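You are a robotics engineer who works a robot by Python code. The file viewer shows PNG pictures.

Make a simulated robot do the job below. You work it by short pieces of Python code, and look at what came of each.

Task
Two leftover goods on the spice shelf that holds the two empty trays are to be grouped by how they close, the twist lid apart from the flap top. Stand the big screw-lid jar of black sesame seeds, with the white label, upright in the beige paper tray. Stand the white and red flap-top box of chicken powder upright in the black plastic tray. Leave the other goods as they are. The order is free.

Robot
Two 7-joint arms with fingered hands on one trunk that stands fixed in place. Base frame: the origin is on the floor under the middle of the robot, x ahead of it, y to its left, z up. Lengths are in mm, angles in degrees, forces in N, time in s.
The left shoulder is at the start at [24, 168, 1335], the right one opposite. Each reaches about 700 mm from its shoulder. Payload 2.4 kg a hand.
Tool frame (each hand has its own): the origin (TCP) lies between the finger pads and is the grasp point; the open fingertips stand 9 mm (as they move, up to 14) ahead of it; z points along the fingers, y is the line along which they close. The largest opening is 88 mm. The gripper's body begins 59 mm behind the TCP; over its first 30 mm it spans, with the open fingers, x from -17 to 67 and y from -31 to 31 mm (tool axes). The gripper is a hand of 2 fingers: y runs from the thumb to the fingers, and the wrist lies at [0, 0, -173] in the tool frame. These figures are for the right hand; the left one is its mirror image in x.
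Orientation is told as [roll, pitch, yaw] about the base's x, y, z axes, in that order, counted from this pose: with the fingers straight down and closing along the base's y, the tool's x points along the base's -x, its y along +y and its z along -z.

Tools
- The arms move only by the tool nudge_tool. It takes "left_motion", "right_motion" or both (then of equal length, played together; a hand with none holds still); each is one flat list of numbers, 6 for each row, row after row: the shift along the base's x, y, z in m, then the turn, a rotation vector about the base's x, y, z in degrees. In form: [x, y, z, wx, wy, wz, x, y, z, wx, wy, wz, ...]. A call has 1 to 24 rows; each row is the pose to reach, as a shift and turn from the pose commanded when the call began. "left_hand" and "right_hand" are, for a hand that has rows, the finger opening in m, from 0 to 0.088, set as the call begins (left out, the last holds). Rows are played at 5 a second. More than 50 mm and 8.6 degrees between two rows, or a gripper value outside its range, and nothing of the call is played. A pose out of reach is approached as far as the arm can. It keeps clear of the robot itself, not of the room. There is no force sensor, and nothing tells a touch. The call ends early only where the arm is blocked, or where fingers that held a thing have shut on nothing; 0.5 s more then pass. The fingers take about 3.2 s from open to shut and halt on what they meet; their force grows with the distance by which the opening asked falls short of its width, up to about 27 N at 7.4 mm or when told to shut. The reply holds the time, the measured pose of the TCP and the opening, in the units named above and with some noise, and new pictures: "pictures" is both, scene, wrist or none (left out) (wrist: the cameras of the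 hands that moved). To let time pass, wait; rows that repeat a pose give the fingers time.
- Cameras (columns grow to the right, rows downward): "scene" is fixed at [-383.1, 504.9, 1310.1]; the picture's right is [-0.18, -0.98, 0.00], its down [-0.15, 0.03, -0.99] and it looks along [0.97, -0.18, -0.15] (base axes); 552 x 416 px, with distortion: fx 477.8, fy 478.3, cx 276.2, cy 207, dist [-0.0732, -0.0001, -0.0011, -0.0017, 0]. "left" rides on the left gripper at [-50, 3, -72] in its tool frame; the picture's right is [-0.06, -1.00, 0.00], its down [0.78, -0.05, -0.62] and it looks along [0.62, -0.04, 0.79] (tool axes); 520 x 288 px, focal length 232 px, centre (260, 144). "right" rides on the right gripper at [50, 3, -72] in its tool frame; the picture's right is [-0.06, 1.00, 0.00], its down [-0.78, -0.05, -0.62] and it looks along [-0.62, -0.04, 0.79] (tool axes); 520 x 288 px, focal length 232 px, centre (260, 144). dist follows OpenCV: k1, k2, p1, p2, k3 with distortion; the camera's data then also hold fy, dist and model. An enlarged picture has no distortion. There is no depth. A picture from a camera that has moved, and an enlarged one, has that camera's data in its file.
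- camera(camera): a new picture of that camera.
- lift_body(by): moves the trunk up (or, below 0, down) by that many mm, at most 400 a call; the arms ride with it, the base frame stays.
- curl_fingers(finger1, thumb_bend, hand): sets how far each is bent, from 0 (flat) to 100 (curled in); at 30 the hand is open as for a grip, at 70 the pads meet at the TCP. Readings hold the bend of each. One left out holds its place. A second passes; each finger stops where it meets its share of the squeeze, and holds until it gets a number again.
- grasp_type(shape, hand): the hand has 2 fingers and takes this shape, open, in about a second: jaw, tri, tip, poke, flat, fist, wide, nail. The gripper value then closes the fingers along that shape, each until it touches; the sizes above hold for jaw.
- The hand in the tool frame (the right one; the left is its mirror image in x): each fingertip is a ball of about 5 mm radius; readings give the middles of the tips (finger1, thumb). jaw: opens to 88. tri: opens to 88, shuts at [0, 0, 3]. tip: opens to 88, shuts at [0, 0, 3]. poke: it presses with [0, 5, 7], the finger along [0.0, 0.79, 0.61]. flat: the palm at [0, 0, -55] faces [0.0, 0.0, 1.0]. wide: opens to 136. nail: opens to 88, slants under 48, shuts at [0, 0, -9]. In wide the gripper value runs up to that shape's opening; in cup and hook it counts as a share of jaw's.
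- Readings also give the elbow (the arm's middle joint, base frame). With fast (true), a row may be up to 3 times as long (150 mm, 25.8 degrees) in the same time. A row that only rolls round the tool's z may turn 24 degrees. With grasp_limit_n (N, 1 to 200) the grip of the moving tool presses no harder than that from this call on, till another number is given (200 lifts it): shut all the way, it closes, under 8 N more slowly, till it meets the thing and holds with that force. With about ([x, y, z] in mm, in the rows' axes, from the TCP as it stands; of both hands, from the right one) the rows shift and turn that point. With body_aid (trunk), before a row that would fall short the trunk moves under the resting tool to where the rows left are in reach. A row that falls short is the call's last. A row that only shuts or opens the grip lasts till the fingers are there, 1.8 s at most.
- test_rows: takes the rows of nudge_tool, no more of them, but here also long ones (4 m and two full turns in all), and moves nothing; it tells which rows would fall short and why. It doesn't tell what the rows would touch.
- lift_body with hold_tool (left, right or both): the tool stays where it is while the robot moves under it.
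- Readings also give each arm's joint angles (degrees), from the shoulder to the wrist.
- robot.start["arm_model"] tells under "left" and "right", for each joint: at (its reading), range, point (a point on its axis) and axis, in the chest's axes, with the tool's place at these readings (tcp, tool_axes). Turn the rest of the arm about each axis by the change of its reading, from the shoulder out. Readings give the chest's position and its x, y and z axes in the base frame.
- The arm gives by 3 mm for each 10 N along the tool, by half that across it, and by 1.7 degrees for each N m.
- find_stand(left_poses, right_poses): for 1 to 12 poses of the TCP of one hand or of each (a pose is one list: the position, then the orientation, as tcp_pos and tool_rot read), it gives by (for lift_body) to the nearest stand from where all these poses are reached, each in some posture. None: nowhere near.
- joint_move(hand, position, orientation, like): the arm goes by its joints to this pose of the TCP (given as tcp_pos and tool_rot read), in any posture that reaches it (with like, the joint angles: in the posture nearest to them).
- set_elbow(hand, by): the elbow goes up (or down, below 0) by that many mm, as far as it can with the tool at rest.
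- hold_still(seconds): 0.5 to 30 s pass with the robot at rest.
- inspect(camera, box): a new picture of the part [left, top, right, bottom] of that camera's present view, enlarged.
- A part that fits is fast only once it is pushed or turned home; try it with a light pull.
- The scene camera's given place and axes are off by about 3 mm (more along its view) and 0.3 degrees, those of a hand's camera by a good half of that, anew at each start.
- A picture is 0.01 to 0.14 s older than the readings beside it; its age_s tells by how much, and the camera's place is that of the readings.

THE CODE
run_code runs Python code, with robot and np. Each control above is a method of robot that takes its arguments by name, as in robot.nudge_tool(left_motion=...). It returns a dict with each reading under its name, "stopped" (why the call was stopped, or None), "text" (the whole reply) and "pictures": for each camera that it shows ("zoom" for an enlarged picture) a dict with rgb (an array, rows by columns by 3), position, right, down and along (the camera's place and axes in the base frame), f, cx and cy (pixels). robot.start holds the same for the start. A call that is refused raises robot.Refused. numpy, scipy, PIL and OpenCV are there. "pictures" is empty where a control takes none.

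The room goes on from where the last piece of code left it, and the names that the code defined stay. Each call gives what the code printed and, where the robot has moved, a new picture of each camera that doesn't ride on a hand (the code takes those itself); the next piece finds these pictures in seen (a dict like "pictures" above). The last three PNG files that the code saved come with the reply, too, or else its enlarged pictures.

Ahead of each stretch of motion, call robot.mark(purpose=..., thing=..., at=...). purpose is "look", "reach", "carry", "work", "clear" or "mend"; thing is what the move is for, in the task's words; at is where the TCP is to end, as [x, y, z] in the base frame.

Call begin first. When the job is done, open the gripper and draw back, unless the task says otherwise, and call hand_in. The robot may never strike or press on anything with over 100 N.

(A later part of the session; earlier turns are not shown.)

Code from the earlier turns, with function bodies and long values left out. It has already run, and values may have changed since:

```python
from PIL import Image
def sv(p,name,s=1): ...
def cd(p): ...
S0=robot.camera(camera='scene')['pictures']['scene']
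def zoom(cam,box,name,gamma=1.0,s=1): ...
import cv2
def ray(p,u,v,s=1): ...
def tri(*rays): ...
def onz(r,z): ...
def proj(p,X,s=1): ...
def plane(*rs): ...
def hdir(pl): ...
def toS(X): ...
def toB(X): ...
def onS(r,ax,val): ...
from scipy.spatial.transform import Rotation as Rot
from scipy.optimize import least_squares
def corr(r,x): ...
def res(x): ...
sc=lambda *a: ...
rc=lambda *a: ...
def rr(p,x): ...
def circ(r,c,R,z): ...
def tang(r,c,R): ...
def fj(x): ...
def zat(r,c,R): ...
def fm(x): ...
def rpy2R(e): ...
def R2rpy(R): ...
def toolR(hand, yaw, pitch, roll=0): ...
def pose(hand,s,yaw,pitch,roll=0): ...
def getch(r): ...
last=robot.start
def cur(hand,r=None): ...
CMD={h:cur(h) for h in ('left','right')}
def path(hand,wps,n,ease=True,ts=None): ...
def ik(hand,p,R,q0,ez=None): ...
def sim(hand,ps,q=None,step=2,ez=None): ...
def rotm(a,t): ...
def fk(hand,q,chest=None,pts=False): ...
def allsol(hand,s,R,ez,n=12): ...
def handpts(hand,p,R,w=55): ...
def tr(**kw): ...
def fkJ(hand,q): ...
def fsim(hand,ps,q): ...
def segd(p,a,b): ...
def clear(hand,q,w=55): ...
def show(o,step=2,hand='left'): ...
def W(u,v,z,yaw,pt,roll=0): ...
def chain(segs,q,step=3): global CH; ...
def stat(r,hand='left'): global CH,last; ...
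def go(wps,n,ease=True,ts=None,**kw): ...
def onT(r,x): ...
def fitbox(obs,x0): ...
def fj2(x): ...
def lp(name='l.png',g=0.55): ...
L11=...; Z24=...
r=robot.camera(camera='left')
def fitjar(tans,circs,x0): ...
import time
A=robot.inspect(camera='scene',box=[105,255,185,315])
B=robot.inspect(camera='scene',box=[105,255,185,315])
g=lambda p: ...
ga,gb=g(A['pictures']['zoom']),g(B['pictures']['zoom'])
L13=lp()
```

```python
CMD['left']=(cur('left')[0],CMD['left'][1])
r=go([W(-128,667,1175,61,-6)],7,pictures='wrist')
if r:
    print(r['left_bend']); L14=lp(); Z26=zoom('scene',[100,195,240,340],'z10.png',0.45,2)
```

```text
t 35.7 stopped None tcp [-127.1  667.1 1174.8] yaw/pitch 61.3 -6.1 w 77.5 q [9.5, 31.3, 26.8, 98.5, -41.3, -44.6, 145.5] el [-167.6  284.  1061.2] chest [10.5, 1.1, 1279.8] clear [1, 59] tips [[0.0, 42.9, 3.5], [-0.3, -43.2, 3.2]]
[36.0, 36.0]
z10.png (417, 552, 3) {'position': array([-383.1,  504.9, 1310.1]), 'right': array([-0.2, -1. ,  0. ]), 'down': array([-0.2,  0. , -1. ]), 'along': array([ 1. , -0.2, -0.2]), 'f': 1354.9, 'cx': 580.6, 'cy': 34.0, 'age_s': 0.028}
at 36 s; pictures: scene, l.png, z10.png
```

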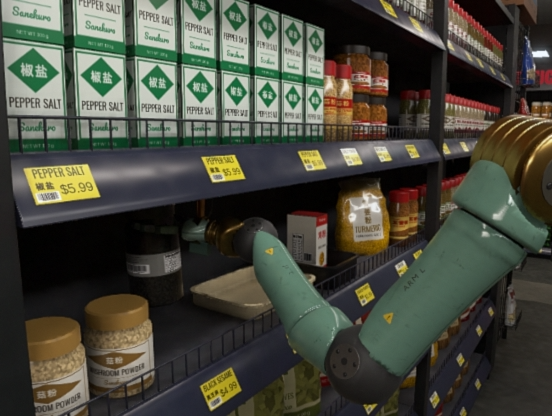

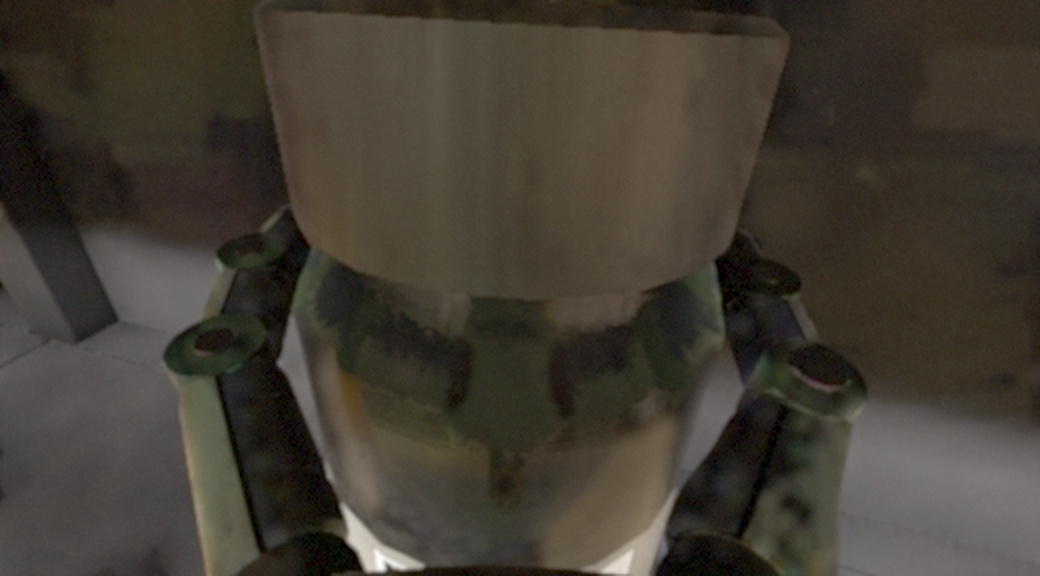

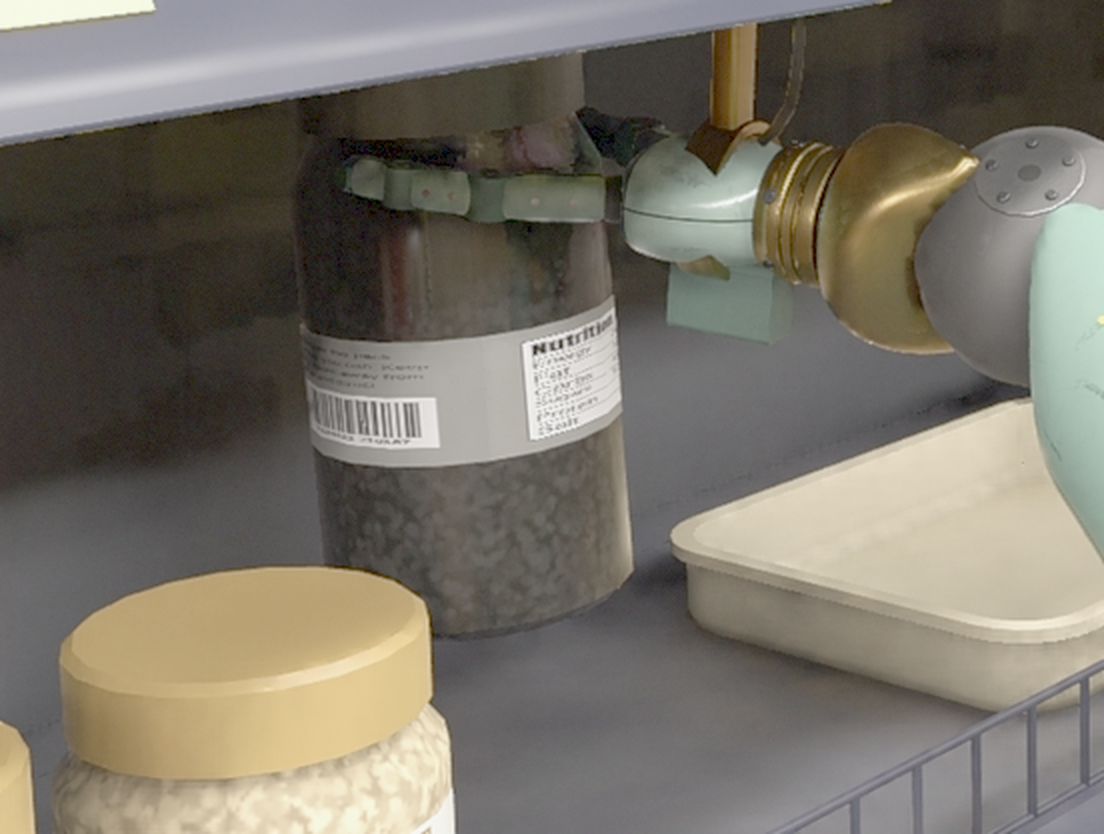

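```python
xj=fitjar([(sc(Z26,*p,2),42) for p in [(302,325),(313,440),(325,555),(612,296),(633,560)]]+[(sc(Z26,*p,2),38.3) for p in [(583,80)]]+[(ray(L14,*p,2),38.3) for p in [(257,30),(291,200),(788,55),(736,230)]]+[(ray(L14,*p,2),42) for p in [(337,500),(677,492)]],
 [(sc(Z26,*p,2),40,0) for p in [(450,641),(520,632),(580,613)]]+[(sc(Z26,*p,2),38.3,137.5) for p in [(400,140),(500,130)]]+[(ray(L14,530,300,2),38.3,137.5)],[-128,673,1047,-1,-1])
p=toS(cur('left')[0]); off=xj[:3]-p; print(off)
if xj[2]>1042 and np.hypot(xj[3],xj[4])<3:
    CMD['left']=(cur('left')[0],CMD['left'][1]); zt=1009-off[2]-0.5
    r=go([W(-40,636,1174,54,-6),W(42,608,1171,47,-6),W(57,603,1152,46,-6),W(57,603,zt,46,-6)],15,ts=[0,0.32,0.64,0.83,1],pictures='wrist')
    if r:
        print(r['left_bend']); L15=lp(); Z27=zoom('scene',[175,195,335,335],'z10.png',0.5,2)
```

```text
jar [-126.1  669.3 1046.6   -1.9   -1.4] res [ 0.5  0.5  0.1  0.   0.3  0.2  0.3  0.4  0.2  0.3 -0.5  0.5  0.5  0.4  0.1  0.1  0.4  0.5]
[   1.     2.2 -128.2]
t 39.0 stopped None tcp [  57.3  600.3 1138.9] yaw/pitch 46.1 -6.3 w 77.2 q [13.8, 16.2, 5.7, 103.3, -56.1, -46.5, 149.2] el [ -96.7  250.6 1030.9] chest [9.6, -1.2, 1278.4] clear [37, 52] tips [[0.0, 42.9, 3.5], [-0.3, -43.2, 3.2]]
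[36.0, 36.0]
z10.png (417, 552, 3) {'position': array([-383.1,  504.9, 1310.1]), 'right': array([-0.2, -1. ,  0. ]), 'down': array([-0.2,  0. , -1. ]), 'along': array([ 1. , -0.2, -0.2]), 'f': 1413.1, 'cx': 339.1, 'cy': 35.4, 'age_s': 0.025}
at 39 s; pictures: scene, l.png, z10.png
```

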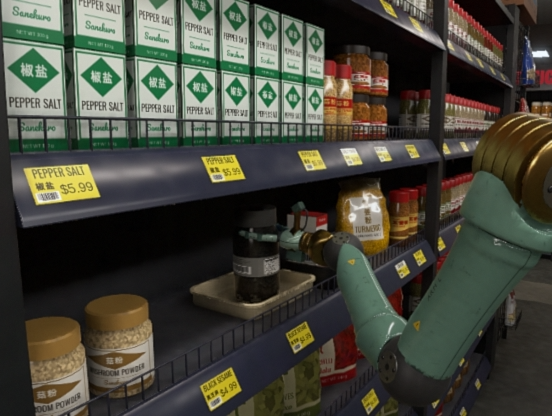

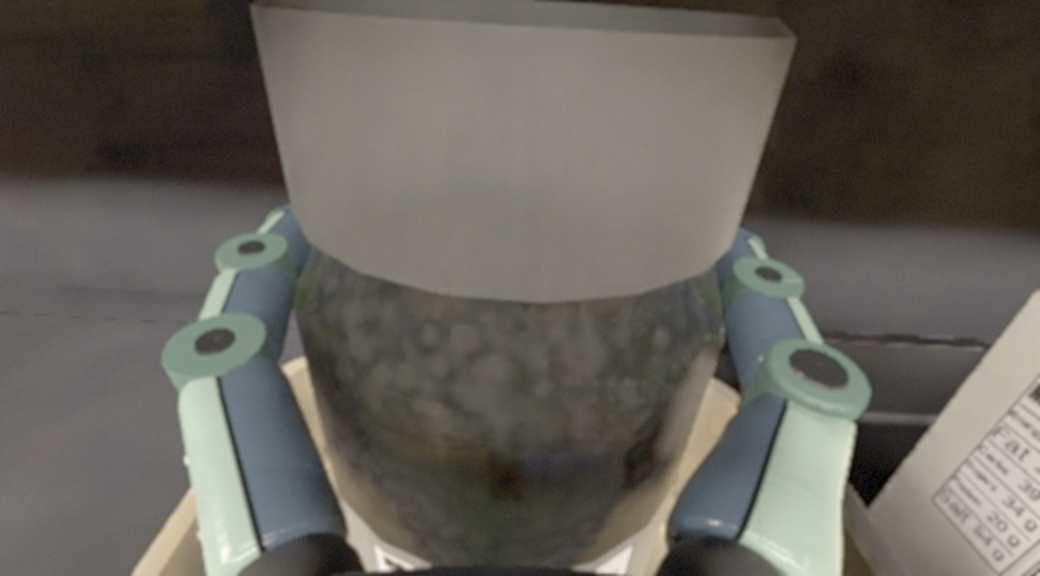

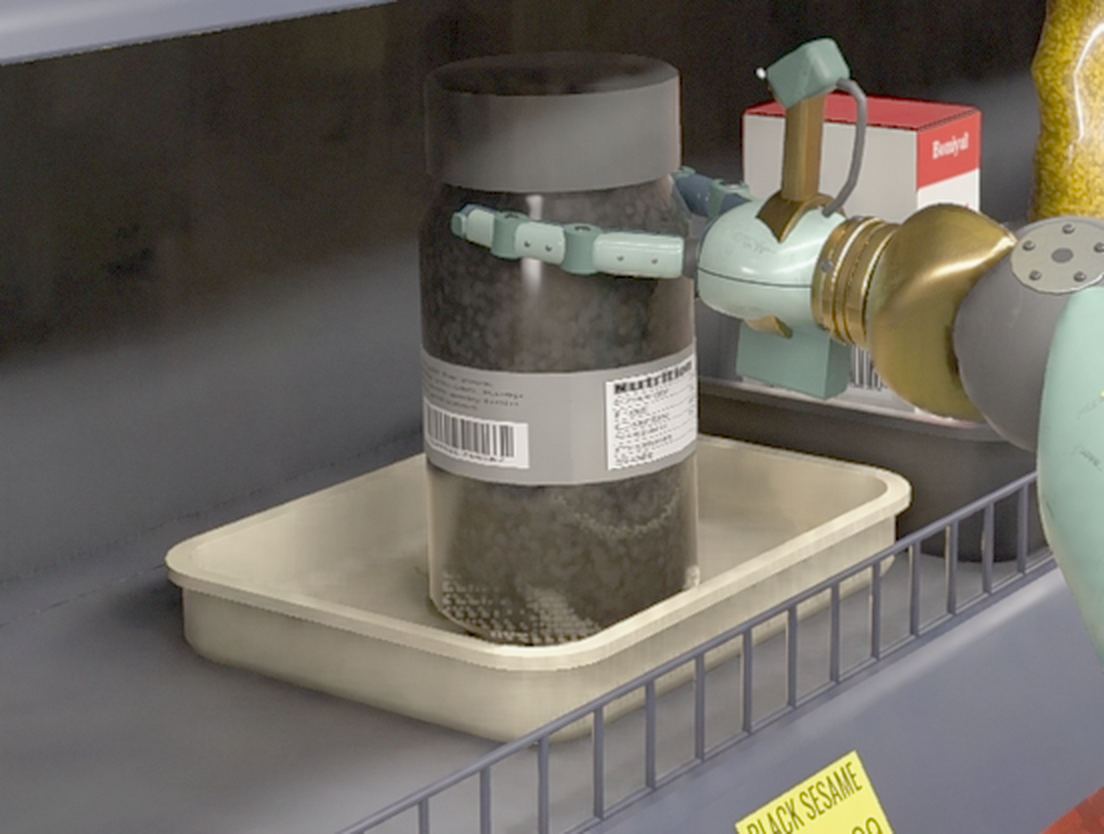

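```python
robot.mark(purpose='clear',thing='screw-lid jar of black sesame seeds',at=[float(a) for a in toB([80,435,1136])])
r=robot.nudge_tool(left_motion=[0,0,0,0,0,0],left_hand=0.112); stat(r)
CMD['left']=(cur('left')[0],CMD['left'][1])
if r['left_grip_width']>100:
    r=go([W(60,535,1137,45,-4),W(80,435,1136,38,0)],8)
Z28=zoom('scene',[175,175,415,345],'z10.png',0.55,2); L16=lp()
S1=robot.camera(camera='scene')['pictures']['scene']
Image.fromarray(((S0['rgb'].astype(float)+S1['rgb'])/2).astype(np.uint8)).resize((1104,832),Image.LANCZOS).save('s.png')
```

```text
t 40.9 stopped None tcp [  55.9  602.1 1138. ] yaw/pitch 45.8 -6.3 w 111.8 q [13.8, 16.3, 5.9, 103.2, -56.0, -46.3, 149.3] el [-100.6  250.7 1033.1] chest [10.0, -0.7, 1278.3] clear [37, 52] tips [[0.5, 61.5, -4.5], [1.0, -61.0, -4.1]]
t 43.1 stopped None tcp [  79.3  434.9 1137.6] yaw/pitch 38.0 0.1 w 111.8 q [-6.9, 5.6, -8.8, 136.5, -58.7, -59.8, 135.9] el [-126.9  144.2 1009.8] chest [9.4, -1.2, 1278.0] clear [93, 110] tips [[0.5, 61.5, -4.5], [1.0, -61.0, -4.1]]
z10.png (417, 552, 3) {'position': array([-383.1,  504.9, 1310.1]), 'right': array([-0.2, -1. ,  0. ]), 'down': array([-0.2,  0. , -1. ]), 'along': array([ 1. , -0.2, -0.2]), 'f': 1085.1, 'cx': 231.8, 'cy': 86.1, 'age_s': 0.053}
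at 43 s; pictures: scene, z10.png, l.png, s.png
```

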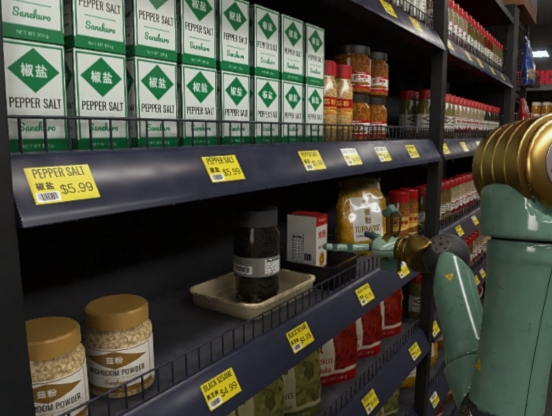

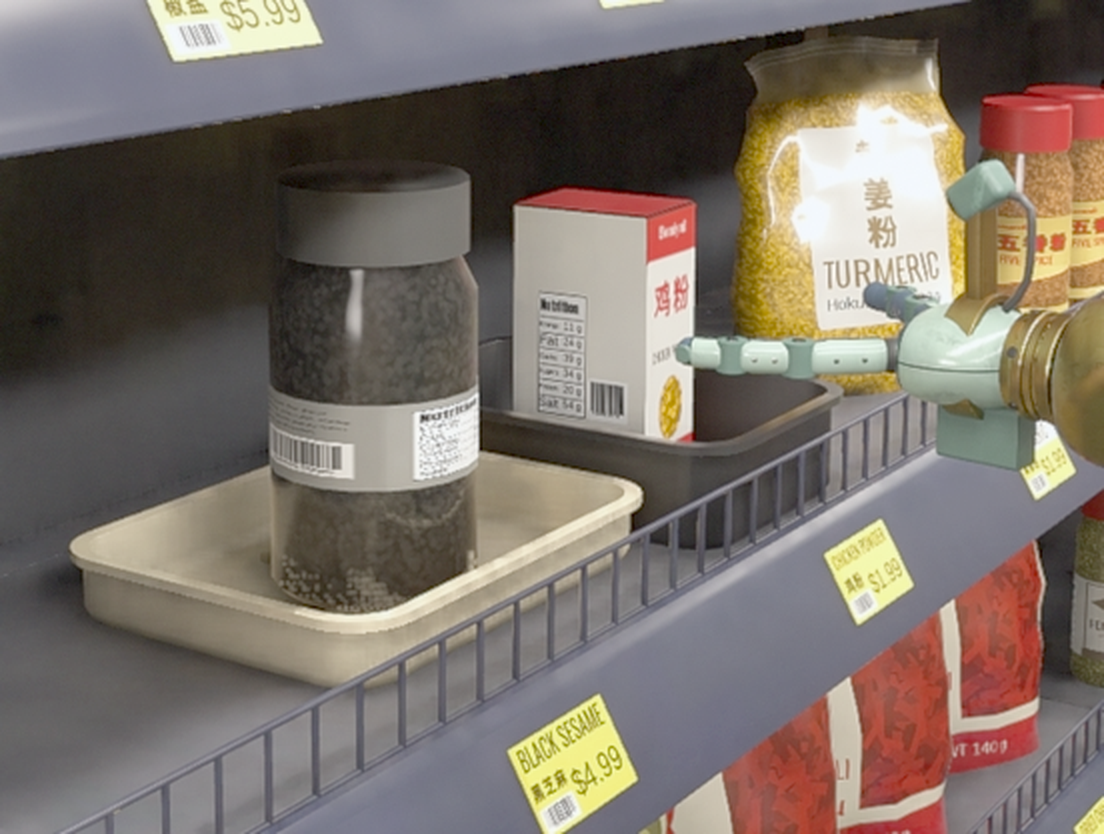

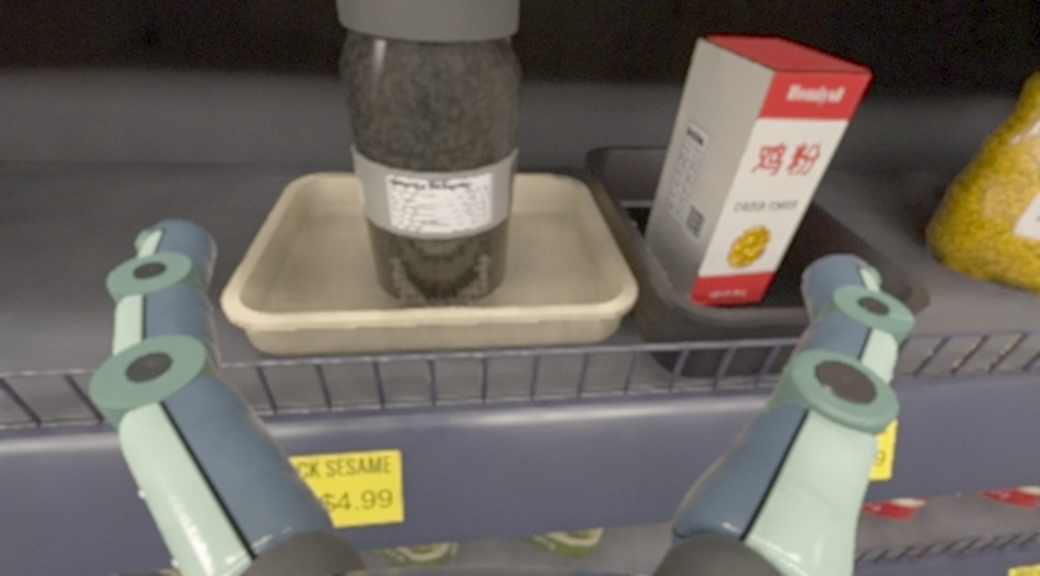

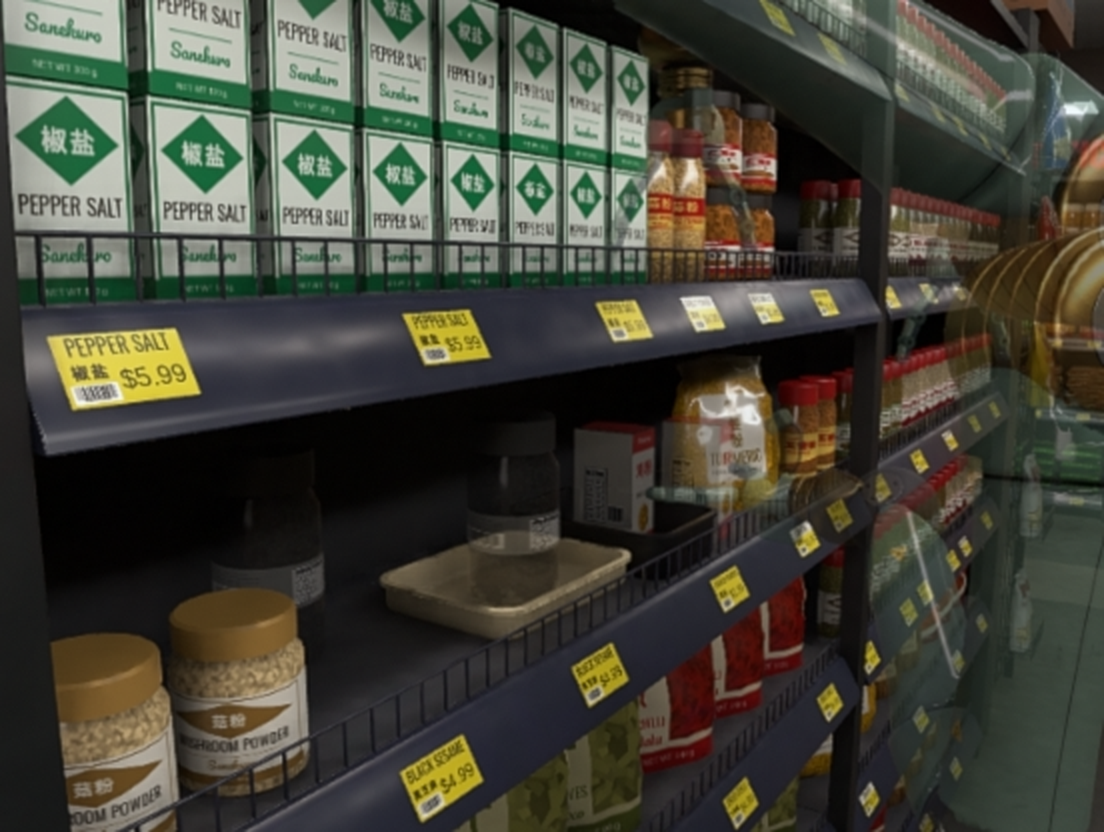

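Request:
hand_in()

```text
Handed in.
```

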